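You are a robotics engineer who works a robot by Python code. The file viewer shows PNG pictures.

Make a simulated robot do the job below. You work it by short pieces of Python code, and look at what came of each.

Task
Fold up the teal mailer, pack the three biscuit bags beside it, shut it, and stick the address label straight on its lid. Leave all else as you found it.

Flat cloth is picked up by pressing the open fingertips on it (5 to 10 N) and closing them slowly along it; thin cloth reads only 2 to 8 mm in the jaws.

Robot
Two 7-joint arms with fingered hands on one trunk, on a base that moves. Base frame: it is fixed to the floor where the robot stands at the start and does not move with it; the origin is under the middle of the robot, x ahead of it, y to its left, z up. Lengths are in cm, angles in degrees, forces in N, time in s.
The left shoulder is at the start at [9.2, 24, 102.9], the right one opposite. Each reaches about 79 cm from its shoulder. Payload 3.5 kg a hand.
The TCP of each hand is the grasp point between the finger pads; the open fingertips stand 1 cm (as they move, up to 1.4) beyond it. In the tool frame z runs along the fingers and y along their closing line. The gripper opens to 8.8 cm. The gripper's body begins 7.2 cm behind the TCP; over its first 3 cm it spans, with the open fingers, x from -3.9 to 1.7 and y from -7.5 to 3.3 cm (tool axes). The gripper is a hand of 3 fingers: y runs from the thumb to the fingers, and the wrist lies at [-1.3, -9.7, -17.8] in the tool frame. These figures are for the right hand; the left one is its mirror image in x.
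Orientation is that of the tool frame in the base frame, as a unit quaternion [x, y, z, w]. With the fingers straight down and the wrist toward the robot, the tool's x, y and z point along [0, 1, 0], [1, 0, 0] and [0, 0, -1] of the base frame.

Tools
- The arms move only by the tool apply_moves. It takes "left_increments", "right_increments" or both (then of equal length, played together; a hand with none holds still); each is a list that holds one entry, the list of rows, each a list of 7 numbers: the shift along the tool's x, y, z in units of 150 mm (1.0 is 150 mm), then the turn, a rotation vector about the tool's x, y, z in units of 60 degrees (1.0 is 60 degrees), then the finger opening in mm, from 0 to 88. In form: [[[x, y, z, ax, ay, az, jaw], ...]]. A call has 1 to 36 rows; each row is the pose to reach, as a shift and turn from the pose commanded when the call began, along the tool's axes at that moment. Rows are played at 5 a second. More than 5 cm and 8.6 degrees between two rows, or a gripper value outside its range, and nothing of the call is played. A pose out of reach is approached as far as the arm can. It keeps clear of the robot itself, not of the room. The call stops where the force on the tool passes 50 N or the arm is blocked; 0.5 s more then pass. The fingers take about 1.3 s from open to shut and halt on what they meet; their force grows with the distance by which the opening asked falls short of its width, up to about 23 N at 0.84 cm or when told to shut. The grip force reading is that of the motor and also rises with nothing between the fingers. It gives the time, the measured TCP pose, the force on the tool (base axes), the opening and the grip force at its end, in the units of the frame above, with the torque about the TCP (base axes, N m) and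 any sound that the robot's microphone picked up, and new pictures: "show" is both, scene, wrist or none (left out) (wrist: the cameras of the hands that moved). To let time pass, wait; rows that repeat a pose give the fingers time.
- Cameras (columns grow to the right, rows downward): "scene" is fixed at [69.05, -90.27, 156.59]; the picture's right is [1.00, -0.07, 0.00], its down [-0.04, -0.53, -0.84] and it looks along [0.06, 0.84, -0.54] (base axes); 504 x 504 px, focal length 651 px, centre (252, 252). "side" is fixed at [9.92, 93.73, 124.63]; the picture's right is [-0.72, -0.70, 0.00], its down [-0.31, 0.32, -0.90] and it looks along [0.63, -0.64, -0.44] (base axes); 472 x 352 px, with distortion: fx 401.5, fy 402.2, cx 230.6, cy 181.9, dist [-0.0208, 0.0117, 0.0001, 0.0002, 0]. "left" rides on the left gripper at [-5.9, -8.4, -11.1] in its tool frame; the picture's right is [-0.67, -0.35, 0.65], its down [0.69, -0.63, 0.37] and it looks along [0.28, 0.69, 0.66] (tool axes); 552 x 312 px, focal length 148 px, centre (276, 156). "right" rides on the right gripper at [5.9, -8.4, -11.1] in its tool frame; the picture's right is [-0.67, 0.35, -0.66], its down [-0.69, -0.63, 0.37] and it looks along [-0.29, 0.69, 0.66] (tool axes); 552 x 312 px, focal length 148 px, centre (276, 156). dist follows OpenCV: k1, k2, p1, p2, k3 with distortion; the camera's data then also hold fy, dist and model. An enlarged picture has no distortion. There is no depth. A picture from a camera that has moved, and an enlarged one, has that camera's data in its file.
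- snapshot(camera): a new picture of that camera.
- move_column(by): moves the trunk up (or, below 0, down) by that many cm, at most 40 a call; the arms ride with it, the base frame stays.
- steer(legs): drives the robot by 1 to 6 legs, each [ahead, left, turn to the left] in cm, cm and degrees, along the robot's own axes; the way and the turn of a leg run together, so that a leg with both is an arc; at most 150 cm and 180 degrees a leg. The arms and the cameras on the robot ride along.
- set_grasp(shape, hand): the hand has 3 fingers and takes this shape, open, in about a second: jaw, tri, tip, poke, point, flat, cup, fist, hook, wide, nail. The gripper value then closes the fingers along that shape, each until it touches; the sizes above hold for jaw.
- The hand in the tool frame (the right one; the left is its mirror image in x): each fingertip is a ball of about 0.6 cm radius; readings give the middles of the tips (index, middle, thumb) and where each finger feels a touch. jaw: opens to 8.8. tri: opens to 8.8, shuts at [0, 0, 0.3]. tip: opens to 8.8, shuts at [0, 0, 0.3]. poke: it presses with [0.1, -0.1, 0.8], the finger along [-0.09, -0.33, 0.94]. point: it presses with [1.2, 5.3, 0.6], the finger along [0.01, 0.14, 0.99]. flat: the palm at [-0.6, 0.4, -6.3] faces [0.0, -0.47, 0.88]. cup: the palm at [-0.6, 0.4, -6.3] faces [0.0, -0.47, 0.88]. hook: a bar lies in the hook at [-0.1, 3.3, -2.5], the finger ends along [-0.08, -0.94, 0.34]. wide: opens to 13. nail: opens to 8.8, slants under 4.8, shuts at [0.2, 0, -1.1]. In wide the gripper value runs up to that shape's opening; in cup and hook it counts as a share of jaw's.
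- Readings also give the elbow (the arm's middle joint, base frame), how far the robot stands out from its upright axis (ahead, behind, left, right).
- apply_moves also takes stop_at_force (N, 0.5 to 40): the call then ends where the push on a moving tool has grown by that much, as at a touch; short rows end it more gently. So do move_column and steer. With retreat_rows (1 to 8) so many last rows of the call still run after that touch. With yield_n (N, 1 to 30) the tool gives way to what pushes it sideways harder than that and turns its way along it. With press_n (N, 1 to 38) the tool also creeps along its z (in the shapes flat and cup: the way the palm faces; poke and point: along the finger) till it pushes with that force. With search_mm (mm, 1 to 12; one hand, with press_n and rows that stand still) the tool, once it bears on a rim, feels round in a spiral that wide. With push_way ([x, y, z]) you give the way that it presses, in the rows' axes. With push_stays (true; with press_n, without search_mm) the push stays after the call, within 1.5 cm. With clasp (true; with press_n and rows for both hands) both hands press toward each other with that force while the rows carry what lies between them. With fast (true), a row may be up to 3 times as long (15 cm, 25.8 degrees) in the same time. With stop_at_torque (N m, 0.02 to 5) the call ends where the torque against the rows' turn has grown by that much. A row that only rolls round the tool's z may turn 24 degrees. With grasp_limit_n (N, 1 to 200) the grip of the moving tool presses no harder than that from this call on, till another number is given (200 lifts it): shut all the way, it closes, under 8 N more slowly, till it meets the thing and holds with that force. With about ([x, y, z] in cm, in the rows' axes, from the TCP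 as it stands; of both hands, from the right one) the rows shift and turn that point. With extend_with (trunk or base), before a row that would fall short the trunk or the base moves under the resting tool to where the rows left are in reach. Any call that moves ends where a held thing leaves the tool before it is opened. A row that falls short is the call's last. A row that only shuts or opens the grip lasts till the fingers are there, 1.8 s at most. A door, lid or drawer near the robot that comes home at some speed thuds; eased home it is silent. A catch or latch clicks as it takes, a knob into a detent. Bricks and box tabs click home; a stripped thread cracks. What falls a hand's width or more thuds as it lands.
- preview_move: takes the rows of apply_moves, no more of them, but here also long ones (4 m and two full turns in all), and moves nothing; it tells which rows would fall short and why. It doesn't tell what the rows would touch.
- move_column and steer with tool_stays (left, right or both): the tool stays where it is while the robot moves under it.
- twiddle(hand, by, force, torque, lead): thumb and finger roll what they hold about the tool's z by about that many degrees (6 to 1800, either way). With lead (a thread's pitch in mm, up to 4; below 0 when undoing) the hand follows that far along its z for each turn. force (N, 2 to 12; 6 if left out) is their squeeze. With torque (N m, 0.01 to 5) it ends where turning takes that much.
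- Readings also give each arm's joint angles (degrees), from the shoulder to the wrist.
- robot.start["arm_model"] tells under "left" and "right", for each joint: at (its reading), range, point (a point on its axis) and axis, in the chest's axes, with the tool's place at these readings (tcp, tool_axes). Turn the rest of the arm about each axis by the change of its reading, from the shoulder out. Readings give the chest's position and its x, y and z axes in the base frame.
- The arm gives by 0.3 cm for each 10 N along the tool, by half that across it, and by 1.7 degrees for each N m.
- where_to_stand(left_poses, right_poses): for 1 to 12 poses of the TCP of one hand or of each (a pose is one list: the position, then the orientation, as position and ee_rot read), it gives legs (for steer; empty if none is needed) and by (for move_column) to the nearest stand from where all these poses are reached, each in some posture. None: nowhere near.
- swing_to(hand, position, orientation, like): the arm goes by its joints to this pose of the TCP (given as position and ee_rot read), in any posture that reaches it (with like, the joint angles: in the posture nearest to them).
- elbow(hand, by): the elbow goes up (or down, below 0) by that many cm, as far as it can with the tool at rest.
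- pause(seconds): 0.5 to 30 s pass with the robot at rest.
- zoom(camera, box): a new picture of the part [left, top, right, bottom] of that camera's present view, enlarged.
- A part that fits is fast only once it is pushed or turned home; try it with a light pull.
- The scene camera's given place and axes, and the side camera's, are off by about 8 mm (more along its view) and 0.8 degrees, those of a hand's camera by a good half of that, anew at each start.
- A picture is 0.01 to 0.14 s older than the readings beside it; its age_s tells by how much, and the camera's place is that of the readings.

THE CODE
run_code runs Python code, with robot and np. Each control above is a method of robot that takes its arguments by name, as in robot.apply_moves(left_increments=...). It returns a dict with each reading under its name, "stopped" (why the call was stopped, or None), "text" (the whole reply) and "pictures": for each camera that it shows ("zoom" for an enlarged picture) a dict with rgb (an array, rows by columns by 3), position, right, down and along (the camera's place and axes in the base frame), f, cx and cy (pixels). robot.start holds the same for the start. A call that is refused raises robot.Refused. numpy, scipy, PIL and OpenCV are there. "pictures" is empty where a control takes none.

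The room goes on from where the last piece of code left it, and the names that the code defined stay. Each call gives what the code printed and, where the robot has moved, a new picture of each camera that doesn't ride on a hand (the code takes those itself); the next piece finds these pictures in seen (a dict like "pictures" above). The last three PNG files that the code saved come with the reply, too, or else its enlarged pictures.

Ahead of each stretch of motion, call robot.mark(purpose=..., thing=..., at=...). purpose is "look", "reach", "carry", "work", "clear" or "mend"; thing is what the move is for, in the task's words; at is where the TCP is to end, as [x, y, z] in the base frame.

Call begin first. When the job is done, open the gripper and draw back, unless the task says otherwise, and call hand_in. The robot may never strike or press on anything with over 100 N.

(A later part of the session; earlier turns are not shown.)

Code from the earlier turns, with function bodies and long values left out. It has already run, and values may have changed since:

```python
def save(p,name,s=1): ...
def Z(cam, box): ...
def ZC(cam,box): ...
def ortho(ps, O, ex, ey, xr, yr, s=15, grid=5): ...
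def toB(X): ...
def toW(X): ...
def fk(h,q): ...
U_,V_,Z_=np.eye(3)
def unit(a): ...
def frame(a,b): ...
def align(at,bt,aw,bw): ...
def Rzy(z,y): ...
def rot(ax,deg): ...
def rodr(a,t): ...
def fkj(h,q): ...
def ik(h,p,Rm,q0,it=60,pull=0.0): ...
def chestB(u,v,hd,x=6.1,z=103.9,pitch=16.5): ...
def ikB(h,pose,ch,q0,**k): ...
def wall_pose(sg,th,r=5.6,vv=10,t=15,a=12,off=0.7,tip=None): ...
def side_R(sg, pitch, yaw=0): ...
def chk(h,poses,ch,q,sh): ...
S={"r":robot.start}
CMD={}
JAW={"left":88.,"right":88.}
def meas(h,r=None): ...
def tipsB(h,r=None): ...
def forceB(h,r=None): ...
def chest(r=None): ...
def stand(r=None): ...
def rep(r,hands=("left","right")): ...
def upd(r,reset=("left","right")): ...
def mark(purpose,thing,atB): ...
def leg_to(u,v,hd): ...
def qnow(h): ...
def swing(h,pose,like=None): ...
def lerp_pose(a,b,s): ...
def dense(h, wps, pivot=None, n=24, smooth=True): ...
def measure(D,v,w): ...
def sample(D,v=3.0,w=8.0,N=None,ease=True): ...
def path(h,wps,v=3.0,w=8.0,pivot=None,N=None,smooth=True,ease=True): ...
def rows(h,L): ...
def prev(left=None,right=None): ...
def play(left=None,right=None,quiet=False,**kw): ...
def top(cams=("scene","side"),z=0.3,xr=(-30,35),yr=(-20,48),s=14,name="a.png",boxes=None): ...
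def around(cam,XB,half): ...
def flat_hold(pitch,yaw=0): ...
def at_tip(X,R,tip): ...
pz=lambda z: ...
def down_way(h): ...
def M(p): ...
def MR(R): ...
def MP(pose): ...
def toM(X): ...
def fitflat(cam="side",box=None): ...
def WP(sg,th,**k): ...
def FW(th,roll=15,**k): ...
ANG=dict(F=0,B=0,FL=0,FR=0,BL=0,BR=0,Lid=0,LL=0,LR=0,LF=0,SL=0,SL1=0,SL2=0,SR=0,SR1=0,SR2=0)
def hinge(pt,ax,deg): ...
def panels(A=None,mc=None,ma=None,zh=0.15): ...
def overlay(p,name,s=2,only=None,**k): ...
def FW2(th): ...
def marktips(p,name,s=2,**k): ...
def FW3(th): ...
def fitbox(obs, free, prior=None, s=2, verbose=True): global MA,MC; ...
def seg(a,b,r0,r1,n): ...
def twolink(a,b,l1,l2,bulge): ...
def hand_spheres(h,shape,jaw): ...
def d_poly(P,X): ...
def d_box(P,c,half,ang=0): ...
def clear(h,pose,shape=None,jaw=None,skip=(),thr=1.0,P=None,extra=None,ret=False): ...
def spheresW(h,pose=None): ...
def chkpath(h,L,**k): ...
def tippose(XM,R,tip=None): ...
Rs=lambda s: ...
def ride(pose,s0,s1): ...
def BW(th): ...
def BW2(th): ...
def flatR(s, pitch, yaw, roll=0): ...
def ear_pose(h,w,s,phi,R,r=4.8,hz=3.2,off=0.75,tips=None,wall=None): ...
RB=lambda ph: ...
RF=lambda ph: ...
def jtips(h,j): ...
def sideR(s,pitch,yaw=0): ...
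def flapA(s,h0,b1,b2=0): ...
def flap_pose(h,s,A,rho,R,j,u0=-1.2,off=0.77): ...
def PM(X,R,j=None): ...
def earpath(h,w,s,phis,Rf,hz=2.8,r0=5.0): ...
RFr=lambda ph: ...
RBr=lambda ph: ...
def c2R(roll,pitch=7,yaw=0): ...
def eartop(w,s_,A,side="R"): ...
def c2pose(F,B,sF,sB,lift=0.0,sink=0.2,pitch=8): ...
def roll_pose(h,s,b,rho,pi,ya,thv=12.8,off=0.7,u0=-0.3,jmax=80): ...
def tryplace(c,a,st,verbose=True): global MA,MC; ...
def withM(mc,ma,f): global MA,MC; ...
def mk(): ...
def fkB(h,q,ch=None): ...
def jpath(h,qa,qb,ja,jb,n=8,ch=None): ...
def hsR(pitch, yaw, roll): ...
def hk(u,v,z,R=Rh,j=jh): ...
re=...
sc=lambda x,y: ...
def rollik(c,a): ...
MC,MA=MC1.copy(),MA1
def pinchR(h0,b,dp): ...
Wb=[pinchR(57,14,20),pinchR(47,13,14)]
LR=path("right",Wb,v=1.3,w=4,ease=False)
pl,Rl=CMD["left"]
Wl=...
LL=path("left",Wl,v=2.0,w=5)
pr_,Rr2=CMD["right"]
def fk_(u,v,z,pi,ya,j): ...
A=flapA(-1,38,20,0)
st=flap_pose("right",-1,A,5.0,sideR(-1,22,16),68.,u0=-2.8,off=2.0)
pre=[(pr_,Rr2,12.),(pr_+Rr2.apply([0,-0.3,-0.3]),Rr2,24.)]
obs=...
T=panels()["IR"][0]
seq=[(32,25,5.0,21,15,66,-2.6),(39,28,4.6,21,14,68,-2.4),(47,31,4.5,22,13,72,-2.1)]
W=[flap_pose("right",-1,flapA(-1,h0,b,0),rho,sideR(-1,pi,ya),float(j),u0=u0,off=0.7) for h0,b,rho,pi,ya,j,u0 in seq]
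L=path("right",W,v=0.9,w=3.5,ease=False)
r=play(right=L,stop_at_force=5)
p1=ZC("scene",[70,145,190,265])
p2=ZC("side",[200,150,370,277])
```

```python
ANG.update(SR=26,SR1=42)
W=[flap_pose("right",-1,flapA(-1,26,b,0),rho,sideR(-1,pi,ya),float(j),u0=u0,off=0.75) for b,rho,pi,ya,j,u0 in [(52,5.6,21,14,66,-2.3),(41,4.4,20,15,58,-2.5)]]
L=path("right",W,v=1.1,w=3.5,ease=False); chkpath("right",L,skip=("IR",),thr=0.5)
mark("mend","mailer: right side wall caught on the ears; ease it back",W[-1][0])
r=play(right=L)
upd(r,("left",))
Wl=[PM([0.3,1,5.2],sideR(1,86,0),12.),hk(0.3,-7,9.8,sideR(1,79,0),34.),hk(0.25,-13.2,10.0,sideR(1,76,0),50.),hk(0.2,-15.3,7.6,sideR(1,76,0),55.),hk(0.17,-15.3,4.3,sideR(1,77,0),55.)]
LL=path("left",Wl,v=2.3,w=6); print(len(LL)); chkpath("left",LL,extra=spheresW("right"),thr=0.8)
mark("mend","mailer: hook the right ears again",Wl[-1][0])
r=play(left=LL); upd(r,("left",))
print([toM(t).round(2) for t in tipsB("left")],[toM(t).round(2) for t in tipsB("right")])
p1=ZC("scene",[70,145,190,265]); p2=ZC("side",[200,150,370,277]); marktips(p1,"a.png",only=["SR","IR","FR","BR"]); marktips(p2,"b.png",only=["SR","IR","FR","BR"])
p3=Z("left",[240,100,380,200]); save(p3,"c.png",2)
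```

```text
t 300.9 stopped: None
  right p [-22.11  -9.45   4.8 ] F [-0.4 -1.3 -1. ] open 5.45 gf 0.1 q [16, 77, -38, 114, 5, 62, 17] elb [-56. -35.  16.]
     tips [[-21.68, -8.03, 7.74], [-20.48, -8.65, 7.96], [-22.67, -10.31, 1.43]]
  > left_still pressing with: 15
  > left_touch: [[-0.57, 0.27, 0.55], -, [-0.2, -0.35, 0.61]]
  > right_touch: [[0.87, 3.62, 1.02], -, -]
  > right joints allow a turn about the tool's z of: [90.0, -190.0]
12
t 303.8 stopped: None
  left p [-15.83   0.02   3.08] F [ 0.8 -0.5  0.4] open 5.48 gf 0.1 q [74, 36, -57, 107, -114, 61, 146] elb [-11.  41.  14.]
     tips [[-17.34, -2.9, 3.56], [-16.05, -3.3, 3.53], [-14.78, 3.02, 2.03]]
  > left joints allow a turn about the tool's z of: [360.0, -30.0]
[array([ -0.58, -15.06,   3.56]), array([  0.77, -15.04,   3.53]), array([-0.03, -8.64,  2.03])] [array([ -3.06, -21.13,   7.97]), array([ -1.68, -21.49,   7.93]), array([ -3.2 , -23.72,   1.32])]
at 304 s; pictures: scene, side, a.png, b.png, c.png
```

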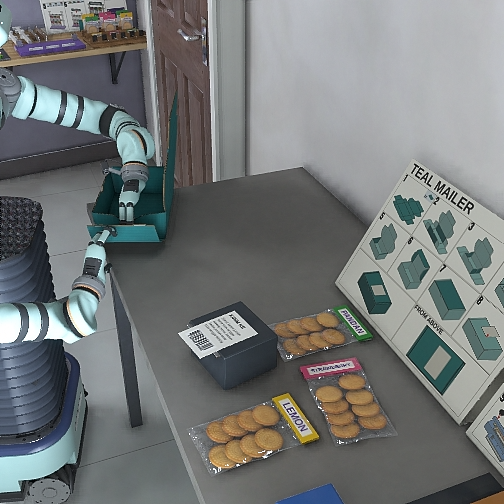

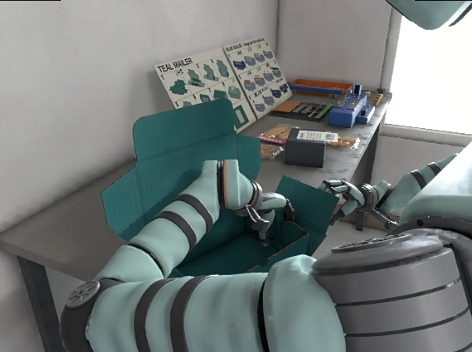

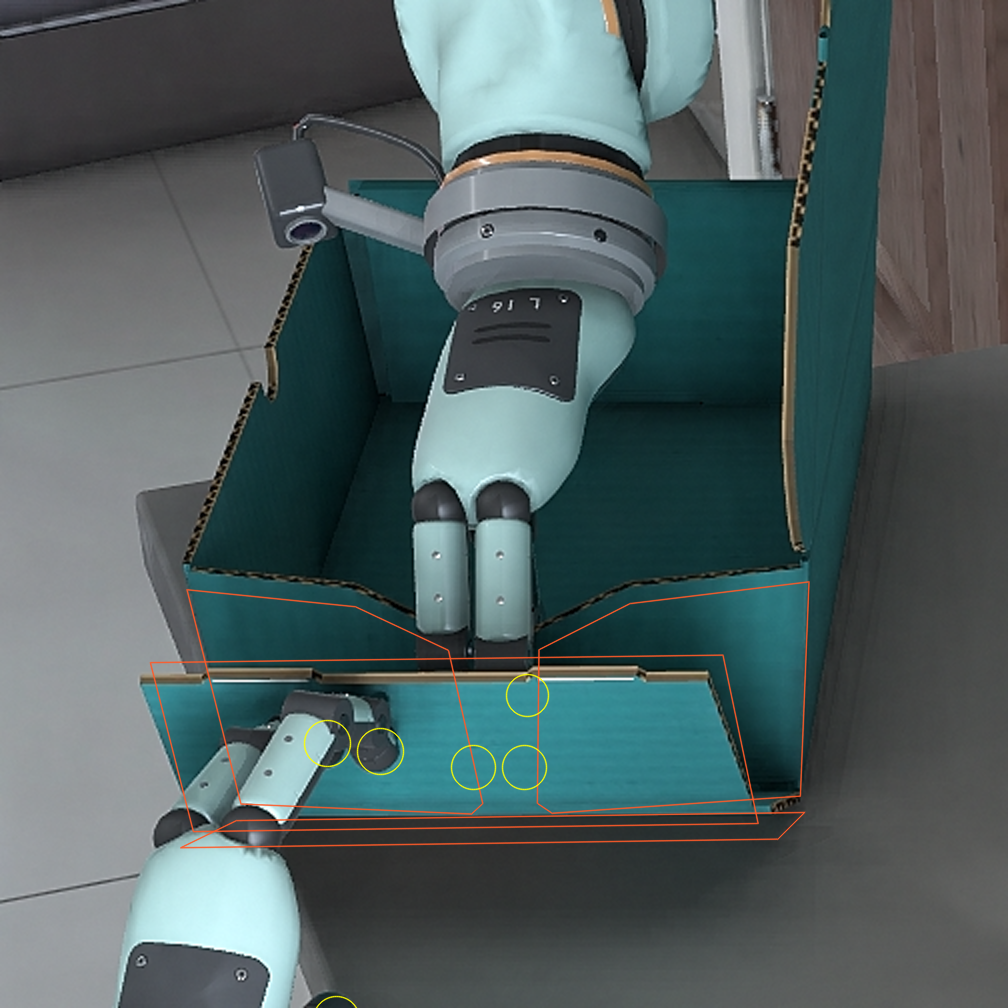

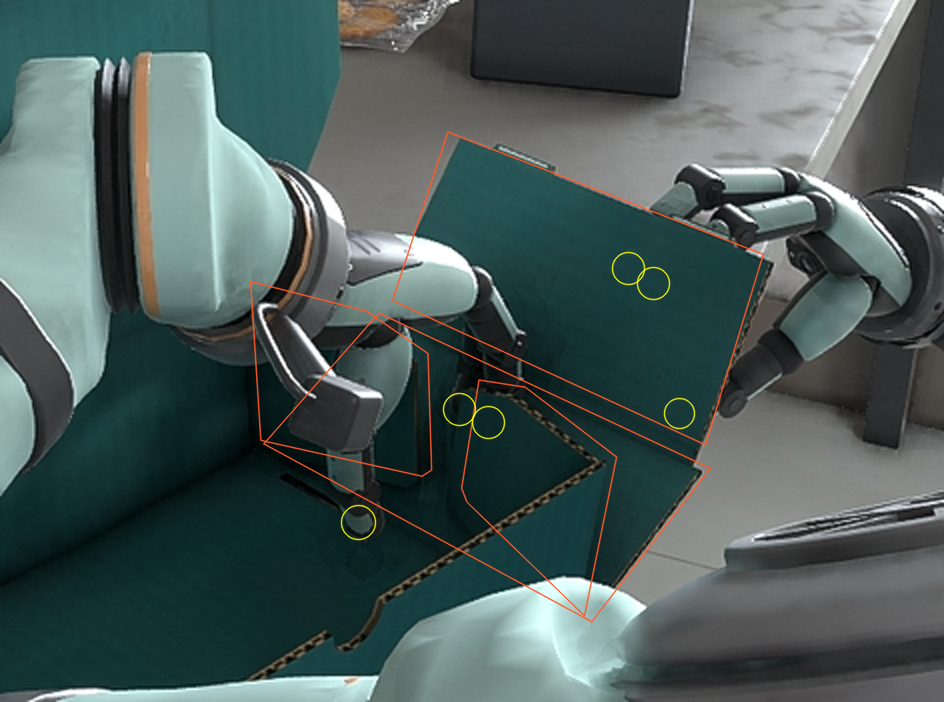

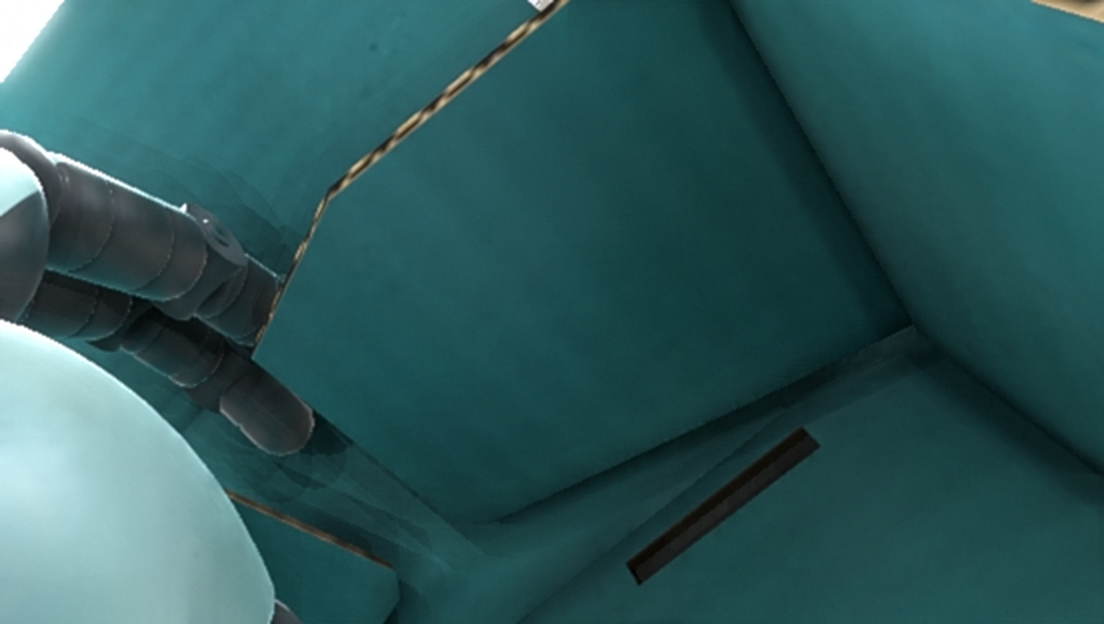

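```python
MC[2]=0.14
obs=[(p1,709,673,"IR",7.1,-27.1),(p1,141,680,"IR",-7.1,-27.1),(p1,771,807,"SR",7.75,-19.3),(p1,801,797,"SR",7.75,-12),(p1,805,562,"B",14.85,-11.7),(p1,186,566,"F",-14.9,-11.7),(p2,459,140,"IR",7.1,-27.1),(p2,771,263,"IR",-7.1,-27.1),(p2,702,471,"SR",-7.75,-19.3),(p2,603,462,"F",-14.9,-11.7),(p1,354,583,"FR",-14.35,-16.5),(p1,631,582,"BR",14.35,-16.5),(p1,537,629,"BR",13.1,-18.9),(p2,416,362,"BR",13.1,-18.9),(p2,515,391,"FR",-14.35,-16.5)]
fitbox(obs,["u","v","a","SR","SR1","FR","BR","F","B"]); MC[2]=0
P=panels()
for n in ("FR","BR"): print(n,[toM(x).round(2).tolist() for x in P[n][1]][1:4])
print([toM(t).round(2) for t in tipsB("left")])
T=P["IR"][0]; print([ (np.linalg.inv(T)@np.r_[t,1])[:3].round(2) for t in tipsB("right")])
Wl=[hk(0.2,-14.9,3.4,sideR(1,77,0),55.),hk(0.22,-14.1,3.2,sideR(1,77,0),55.),hk(0.22,-13.4,3.0,sideR(1,77,0),55.)]
LL=path("left",Wl,v=0.6,w=3.5,ease=False); print(len(LL))
r=play(left=LL,quiet=True); print(r["stopped"],[toM(t).round(2) for t in tipsB("left")])
upd(r,("left",))
r=play(left=[CMD["left"]+(55.,)]*3,press_n=9,push_way=down_way("left"),push_stays=True)
print([toM(t).round(2) for t in tipsB("left")])
p1=ZC("scene",[70,145,190,265]); p2=ZC("side",[200,150,370,277]); marktips(p1,"a.png",only=["SR","IR","FR","BR"]); marktips(p2,"b.png",only=["SR","IR","FR","BR"])
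p3=Z("left",[240,100,380,200]); save(p3,"c.png",2)
```

```text
{'u': np.float64(-11.73), 'v': np.float64(11.96), 'a': np.float64(-19.16), 'SR': np.float64(28.18), 'SR1': np.float64(28.99), 'FR': np.float64(75.27), 'BR': np.float64(75.65), 'F': np.float64(84.36), 'B': np.float64(84.31)} res cm [0.09 0.05 0.08 0.07 0.08 0.11 0.11 0.08 0.11 0.06 0.09 0.11 0.03 0.05
 0.11]
FR [[-1.09, -13.43, 1.15], [-0.74, -13.53, 1.53], [-1.21, -13.53, 6.31]]
BR [[1.08, -13.38, 1.15], [0.73, -13.48, 1.54], [1.2, -13.48, 6.31]]
[array([ -0.42, -15.88,   3.56]), array([  0.93, -15.84,   3.53]), array([ 0.05, -9.46,  2.03])]
[array([ -2.82, -24.89,  -0.46]), array([ -1.43, -25.05,  -0.77]), array([ -2.93, -20.71,  -6.24])]
5
None [array([ -0.31, -13.42,   3.06]), array([  1.04, -13.38,   3.05]), array([ 0.22, -6.98,  1.6 ])]
t 306.1 stopped: None
  left p [-14.98   2.25   1.92] F [ 1.3 -0.1  8.6] open 5.43 gf 0.1 q [72, 39, -56, 108, -113, 61, 142] elb [-11.  43.  14.]
     tips [[-16.53, -0.66, 2.35], [-15.24, -1.07, 2.34], [-13.84, 5.32, 1.02]]
  > left_mean force: [0.8, -0.11, 2.65]
  > left_still pressing with: 9
  > left_touch: [[-1.32, 3.39, -3.66], -, [-0.25, -3.86, 0.93]]
  > right_mean force: [-0.15, 0.12, -0.31]
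  > left joints allow a turn about the tool's z of: [290.0, -30.0]
[array([ -0.39, -13.5 ,   2.35]), array([  0.96, -13.47,   2.34]), array([ 0.18, -6.97,  1.02])]
at 306 s; pictures: scene, side, a.png, b.png, c.png
```

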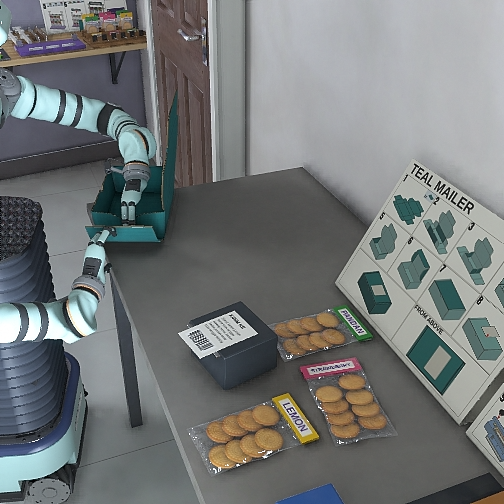

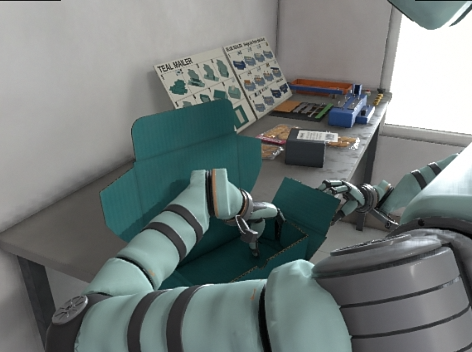

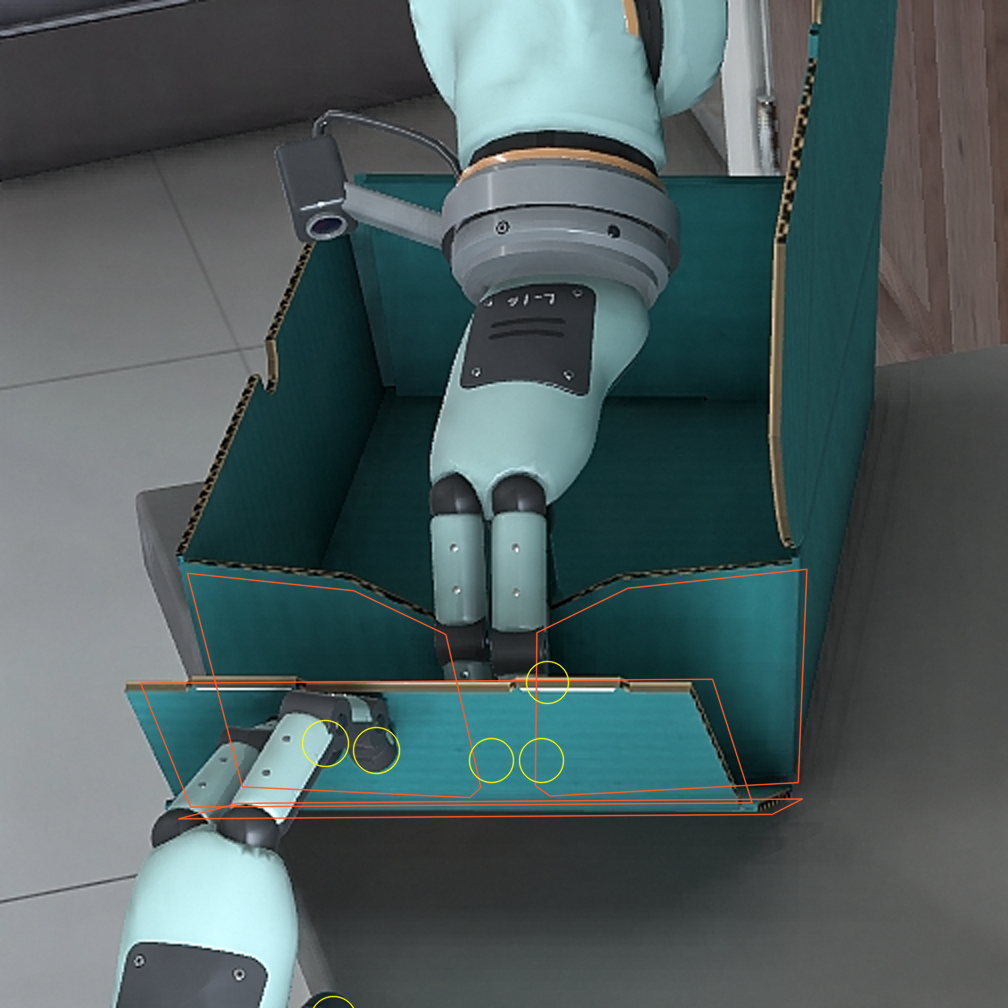

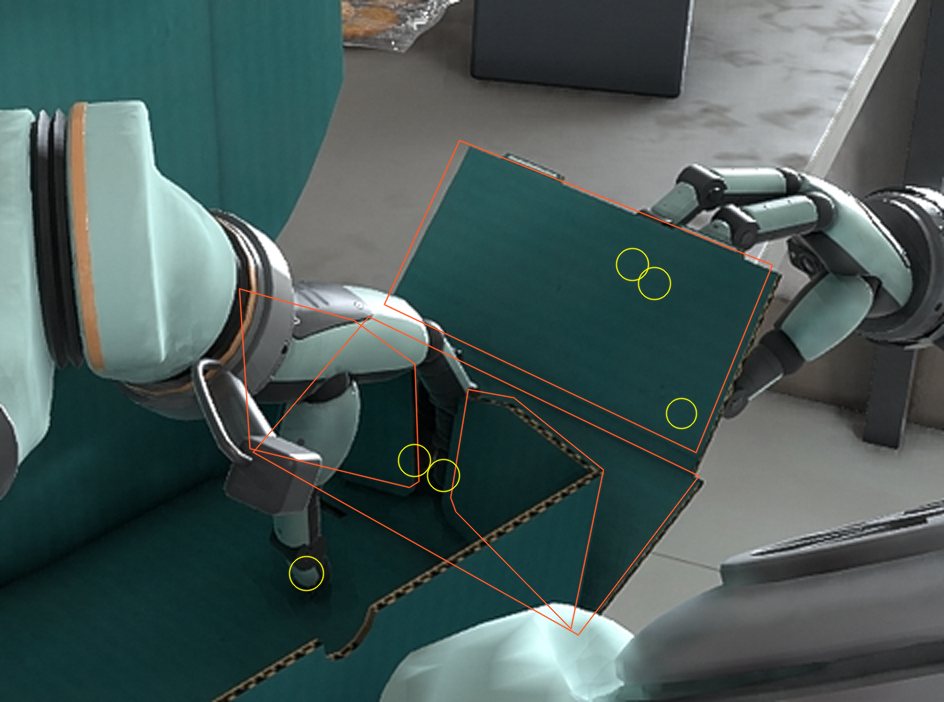

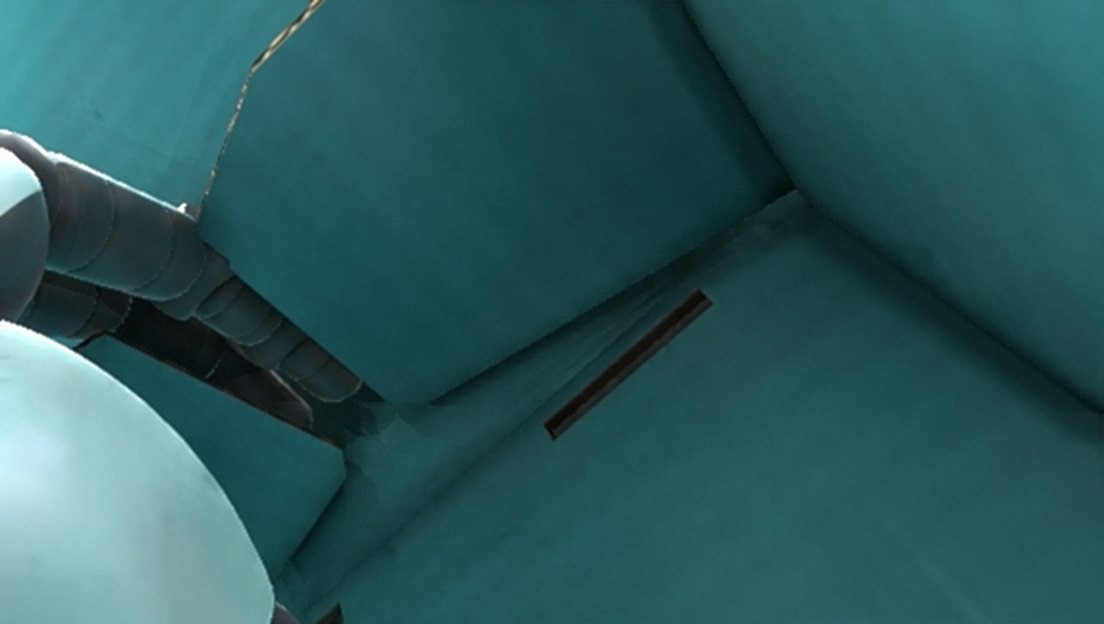

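```python
MC[2]=0.14
obs=[(p1,691,685,"IR",7.1,-27.1),(p1,126,687,"IR",-7.1,-27.1),(p1,757,808,"SR",7.75,-19.3),(p1,791,789,"SR",7.75,-12),(p1,798,557,"B",14.85,-11.7),(p1,180,557,"F",-14.9,-11.7),(p2,469,147,"IR",7.1,-27.1),(p2,780,273,"IR",-7.1,-27.1),(p2,703,480,"SR",-7.75,-19.3),(p2,597,468,"F",-14.9,-11.7),(p1,348,577,"FR",-14.35,-16.5),(p1,622,576,"BR",14.35,-16.5),(p2,510,394,"FR",-14.35,-16.5),(p2,468,388,"FR",-13.1,-18.9)]
fitbox(obs,["u","v","a","SR","SR1","FR","BR","F","B"]); MC[2]=0
P=panels()
for n in ("FR","BR"): print(n,[toM(x).round(2).tolist() for x in P[n][1]][1:4])
print([toM(t).round(2) for t in tipsB("left")])
marktips(p1,"a.png",only=["SR","IR","FR","BR"])
p3=Z("left",[255,130,315,175]); marktips(p3,"c.png",only=["FR","BR"])
```

```text
{'u': np.float64(-11.63), 'v': np.float64(12.24), 'a': np.float64(-20.19), 'SR': np.float64(27.8), 'SR1': np.float64(26.67), 'FR': np.float64(75.14), 'BR': np.float64(77.41), 'F': np.float64(84.62), 'B': np.float64(84.13)} res cm [0.12 0.05 0.08 0.13 0.06 0.09 0.09 0.02 0.12 0.13 0.09 0.06 0.24 0.15]
FR [[-1.09, -13.44, 1.11], [-0.74, -13.55, 1.5], [-1.19, -13.55, 6.28]]
BR [[1.03, -13.18, 1.18], [0.68, -13.27, 1.57], [1.17, -13.27, 6.34]]
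[array([ -0.14, -13.79,   2.35]), array([  1.21, -13.74,   2.34]), array([ 0.31, -7.26,  1.02])]
at 306 s; pictures: a.png, c.png
```

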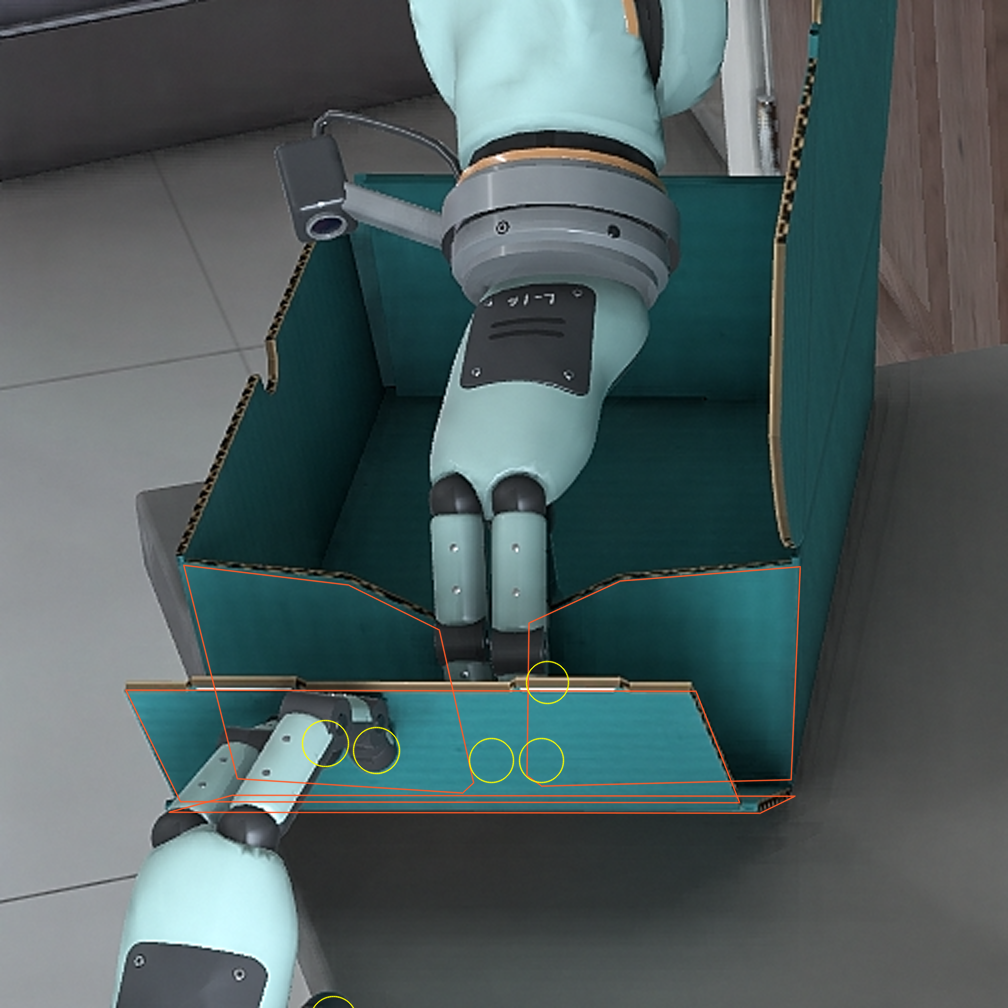

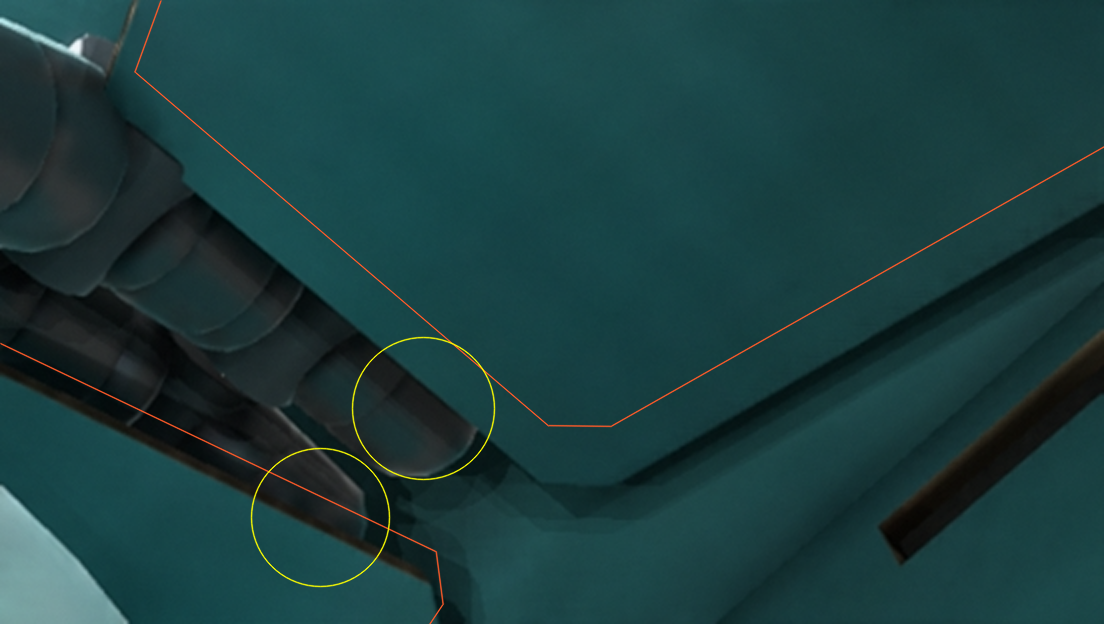

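```python
def play_on(h,L,**kw):
    # goes on after the false "held thing left" stops
    for k in range(5):
        r=play(quiet=True,**{h:L},**kw)
        if not (r["stopped"] and "held thing left" in r["stopped"]): break
        n=int(re.search(r"row (\d+)",r["stopped"]).group(1)); L=L[min(max(n-1,0),len(L)-2):]
    return r
import re
p,R=CMD["left"]; th=p+R.apply(jtips("left",55)[2])
def onthumb(j,yaw,dp):
    Rj=rot(Z_,yaw)*R*rot(U_,-dp); return (th-Rj.apply(jtips("left",j)[2]),Rj,float(j))
L=[onthumb(*k) for k in [(60,0,0.5),(64,-0.5,1),(64,-2,1),(64,-2.7,1),(59,-2.7,1),(54,-2.7,2),(49,-2.7,4),(49,-2.7,8),(49,-2.7,12),(49,-2.7,15),(49,-2.7,16)]]
r=play_on("left",L,press_n=10,push_way=down_way("left"),push_stays=True); rep(r,["left"])
print([toM(t).round(2) for t in tipsB("left")])
ANG.update(FR=87,BR=87)
p1=ZC("scene",[70,145,190,265]); p2=ZC("side",[200,150,370,277]); marktips(p1,"a.png",only=["SR","IR","FR","BR"]); marktips(p2,"b.png",only=["SR","IR","FR","BR"])
p3=Z("left",[240,100,380,200]); save(p3,"c.png",2)
```

```text
t 309.9 stopped: None
  left p [-14.95   3.07   2.7 ] F [ 0.7  1.4 13.8] open 5.03 gf 0.1 q [60, 40, -48, 108, -96, 55, 122] elb [-14.  46.  10.]
     tips [[-16.46, 0.69, 3.83], [-15.13, 0.04, 3.92], [-13.93, 5.48, 0.94]]
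  > left_still pressing with: 10
  > left_touch: [-, -, [-0.33, -3.56, 0.95]]
  > left joints allow a turn about the tool's z of: [260.0, -50.0]
[array([ -0.55, -12.51,   3.83]), array([  0.93, -12.66,   3.92]), array([ 0.17, -7.14,  0.94])]
at 310 s; pictures: scene, side, a.png, b.png, c.png
```

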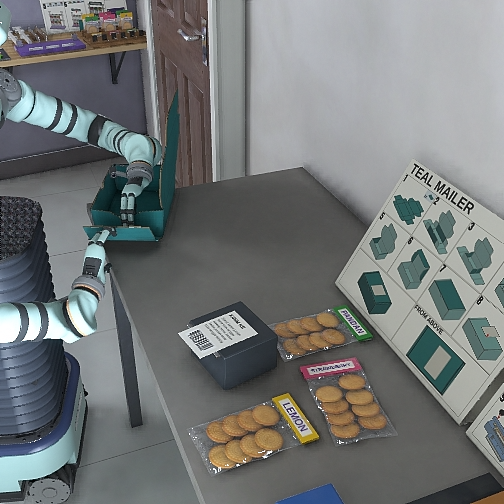

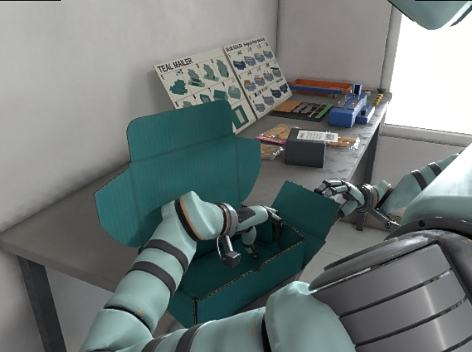

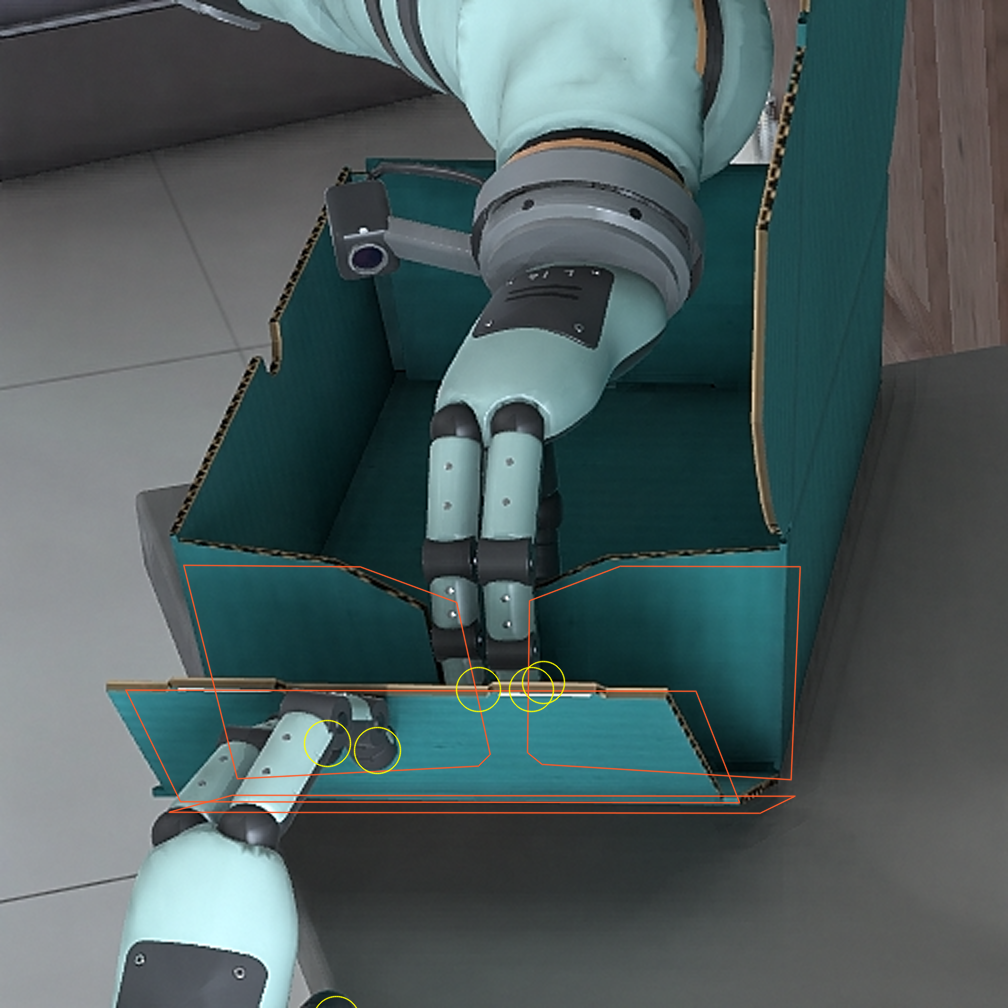

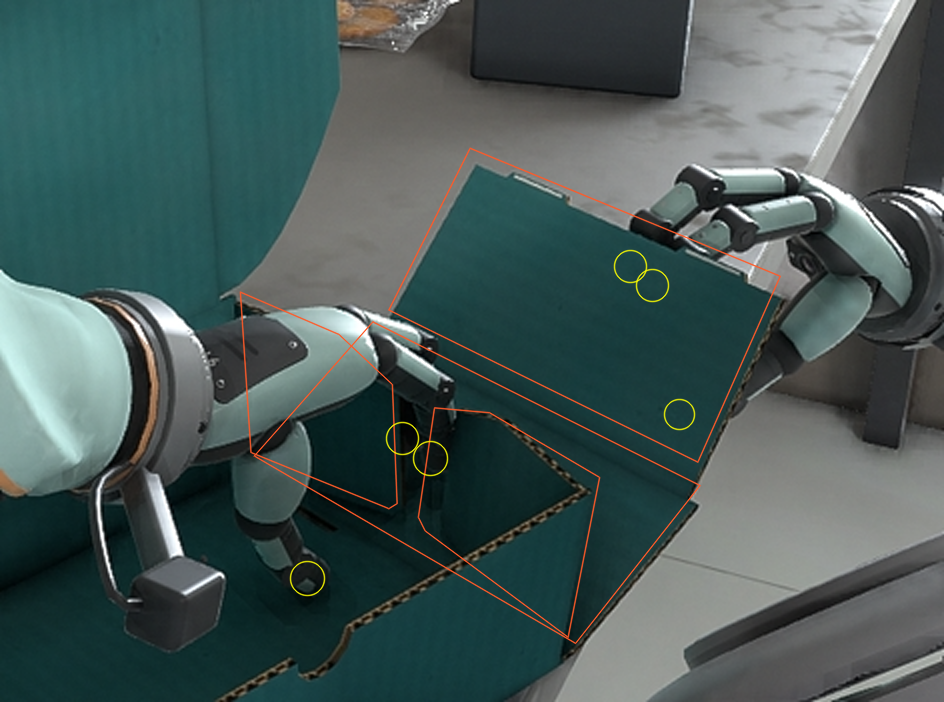

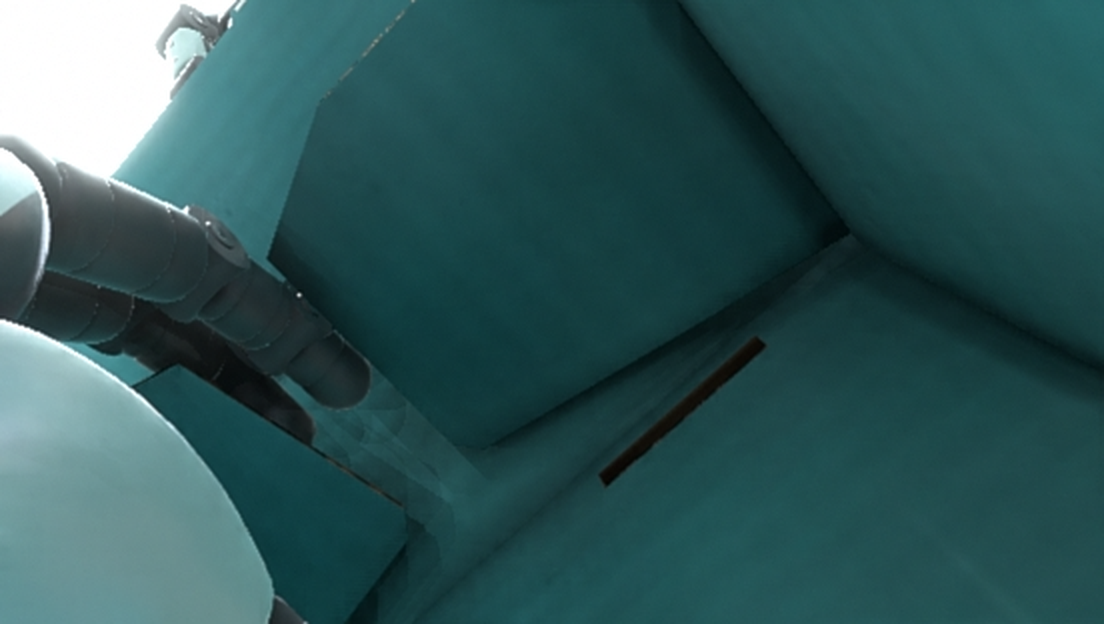

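```python
MC[2]=0.14
obs=[(p1,667,691,"IR",7.1,-27.1),(p1,107,687,"IR",-7.1,-27.1),(p1,739,802,"SR",7.75,-19.3),(p1,153,791,"SR",-7.75,-19.3),(p1,779,777,"SR",7.75,-12),(p1,785,541,"B",14.85,-11.7),(p1,173,535,"F",-14.9,-11.7),(p1,347,172,"F",-14.9,11.7),(p2,475,165,"IR",7.1,-27.1),(p2,784,297,"IR",-7.1,-27.1),(p2,697,506,"SR",-7.75,-19.3),(p2,589,490,"F",-14.9,-11.7),(p2,567,657,"SR",-7.75,-12),(p1,336,561,"FR",-14.35,-16.5),(p1,424,607,"FR",-13.1,-18.9),(p1,610,556,"BR",14.35,-16.5),(p2,501,418,"FR",-14.35,-16.5)]
fitbox(obs,["u","v","a","SR","SR1","FR","BR","F","B"]); MC[2]=0
P=panels()
for n in ("FR","BR","IR"): print(n,[toM(x).round(2).tolist() for x in P[n][1]][1:4])
print([toM(t).round(2) for t in tipsB("left")],[toM(t).round(2) for t in tipsB("right")])
upd(S["r"],("right",))
T=P["IR"][0]; nrm=T[:3,2]; ang=ANG["SR"]+ANG["SR1"]; C=(T@[-1.2,-25.3,0.15,1])[:3]
Rp=rot(Z_,0)*rot(nrm,-8)*sideR(-1,ang-10,0); pp=C-Rp.apply([0,0,0.25])
W=[fk_(-2,-25.0,8.2,22,14,56),fk_(-1.6,-26.2,11.0,28,12,52),fk_(-1.3,-23.6,12.3,35,10,44),(pp-Rp.apply([0,-0.2,0.8]),Rp,30.),(pp,Rp,22.)]
L=path("right",W,v=1.5,w=4); print(len(L)); chkpath("right",L,thr=0.7); prev(right=L)
```

```text
{'u': np.float64(-11.48), 'v': np.float64(13.22), 'a': np.float64(-21.48), 'SR': np.float64(26.07), 'SR1': np.float64(25.76), 'FR': np.float64(75.3), 'BR': np.float64(79.7), 'F': np.float64(84.66), 'B': np.float64(83.82)} res cm [0.08 0.09 0.03 0.07 0.04 0.09 0.04 0.13 0.09 0.04 0.01 0.05 0.15 0.02
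 0.07 0.08 0.06]
FR [[-1.08, -13.43, 1.11], [-0.73, -13.53, 1.5], [-1.18, -13.53, 6.27]]
BR [[0.99, -12.92, 1.22], [0.63, -12.99, 1.61], [1.15, -12.99, 6.38]]
IR [[-7.1, -23.38, 9.49], [7.1, -23.38, 9.49], [7.3, -18.99, 3.91]]
[array([ -0.04, -13.48,   3.83]), array([  1.44, -13.6 ,   3.92]), array([ 0.55, -8.1 ,  0.94])] [array([ -1.71, -23.27,   7.93]), array([ -0.34, -23.7 ,   8.  ]), array([ -1.71, -25.86,   1.28])]
11
   row 0 {'IR': ('indextip', 0.6)}
every row is in reach
right fingertips at the last pose, as now bent (base frame): [[47.0, 34.6, 88.6], [48.4, 34.3, 88.8], [47.2, 29.7, 83.5]]
at 310 s; pictures: scene, side
```

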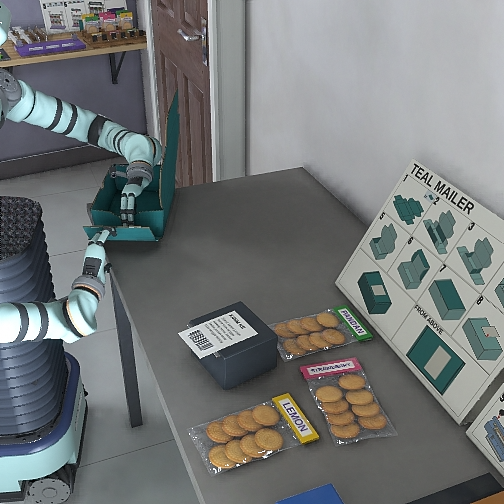

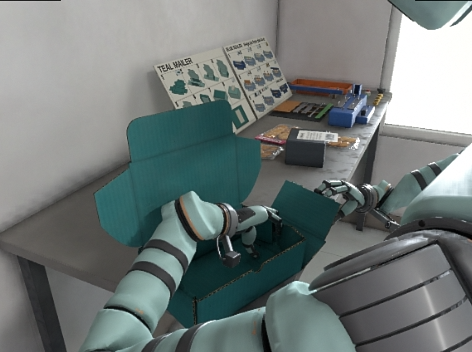

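```python
mark("mend","mailer: pinch the right flap",pp)
r=play(right=L+[(pp,Rp,0.)],grasp_limit_n=15)
print([toM(t).round(2) for t in tipsB("right")])
p1=ZC("scene",[70,145,190,265]); p2=ZC("side",[200,150,370,277]); marktips(p1,"a.png",only=["SR","IR","FR","BR"]); marktips(p2,"b.png",only=["SR","IR","FR","BR"])
```

```text
t 314.3 stopped: None
  right p [-20.81  -7.1    8.21] F [ 0.5 -0.5  0.1] open 0.03 gf 14.3 q [31, 91, -40, 126, 0, 40, 41] elb [-53. -37.  25.]
     tips [[-21.0, -6.34, 8.3], [-19.85, -7.0, 8.47], [-20.86, -7.3, 7.65]]
  > left_still pressing with: 10
  > left_touch: [-, -, [-0.47, -3.44, 0.89]]
  > right_touch: [[0.47, 0.12, 0.38], [-0.9, 0.08, 0.19], [0.02, -0.16, 0.18]]
  > right joints allow a turn about the tool's z of: [60.0, -180.0]
[array([ -1.69, -21.68,   8.3 ]), array([ -0.38, -21.87,   8.47]), array([ -1.21, -22.52,   7.65])]
at 314 s; pictures: scene, side, a.png, b.png
```

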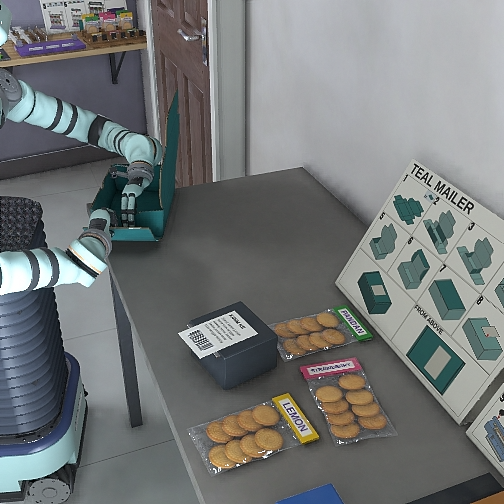

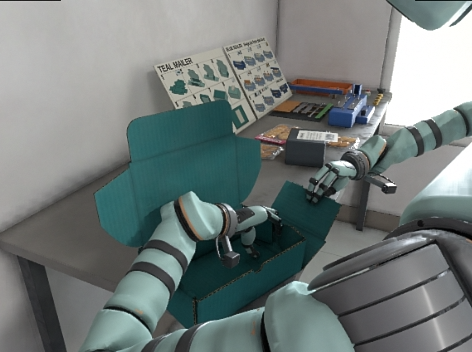

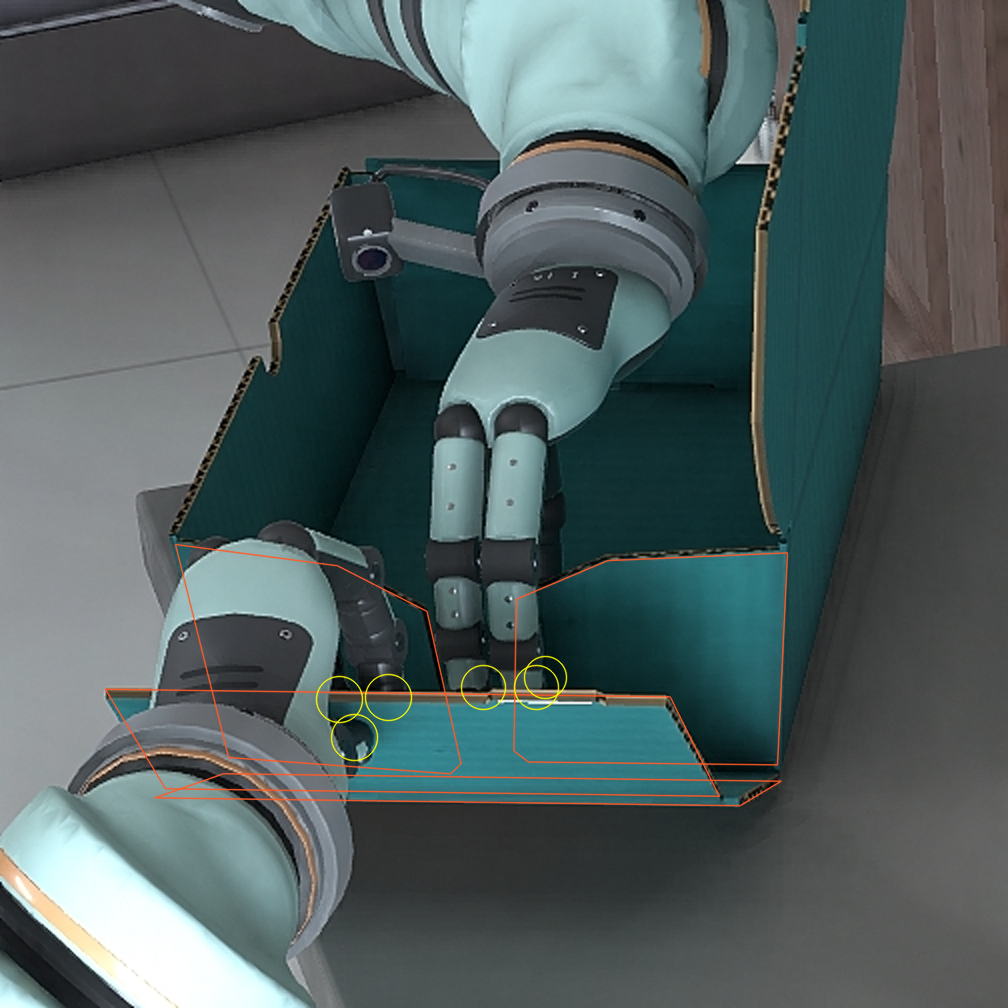

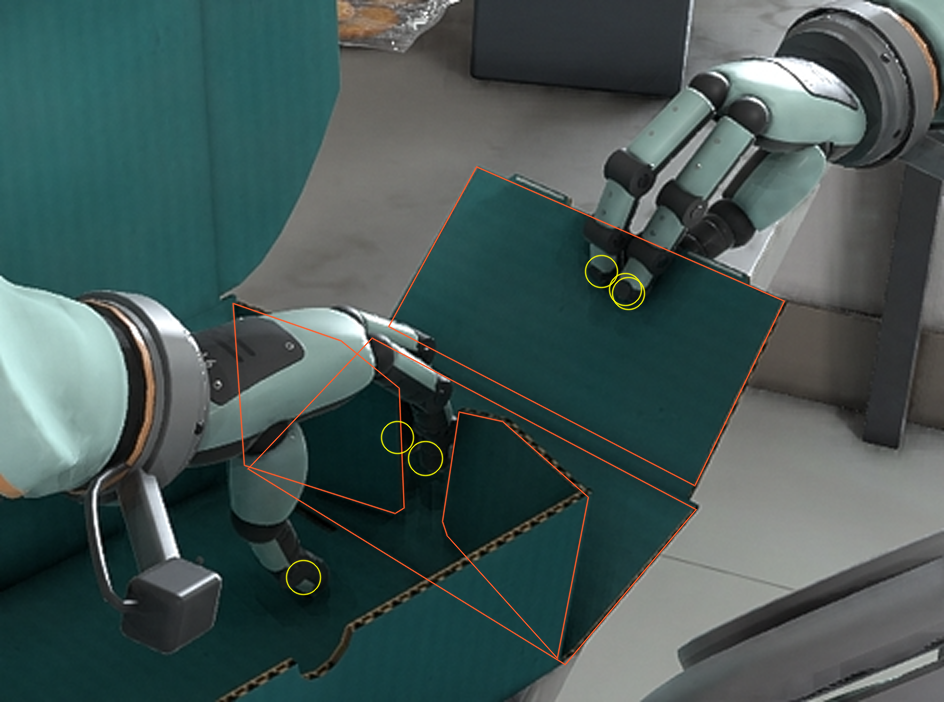

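```python
upd(S["r"],("left",)); pl,Rl=CMD["left"]; JAW["left"]=50.
Wl=[(pl+[0,0,1.2],Rl,50.),hk(0.75,-14.6,4.6,sideR(1,68,0),50.),hk(0.5,-15.3,4.1,sideR(1,75,0),50.),hk(0.17,-15.1,3.9,sideR(1,77,0),50.)]
LL=path("left",Wl,v=0.8,w=4,ease=False); print(len(LL))
mark("mend","mailer: hook the right ears again",Wl[-1][0])
r=play(left=LL); upd(r,("left",))
print([toM(t).round(2) for t in tipsB("left")])
p1=ZC("scene",[90,190,160,260]); marktips(p1,"a.png",only=["FR","BR"])
p3=Z("left",[250,120,330,180]); marktips(p3,"c.png",only=["FR","BR"])
```

```text
6
t 315.9 stopped: None
  left p [-16.14   1.97   3.12] F [-0.2 -0.  -0.3] open 5.01 gf 0.1 q [73, 39, -56, 109, -110, 62, 141] elb [-11.  43.  14.]
     tips [[-17.68, -0.62, 3.52], [-16.35, -1.27, 3.55], [-14.95, 4.95, 2.16]]
  > right_touch: [[0.6, -0.04, 0.24], [-0.83, -0.1, 0.18], [0.08, -0.34, 0.27]]
  > left joints allow a turn about the tool's z of: [360.0, -30.0]
[array([ -0.7 , -15.15,   3.52]), array([  0.78, -15.26,   3.55]), array([-0.2 , -8.96,  2.16])]
at 316 s; pictures: scene, side, a.png, c.png
```

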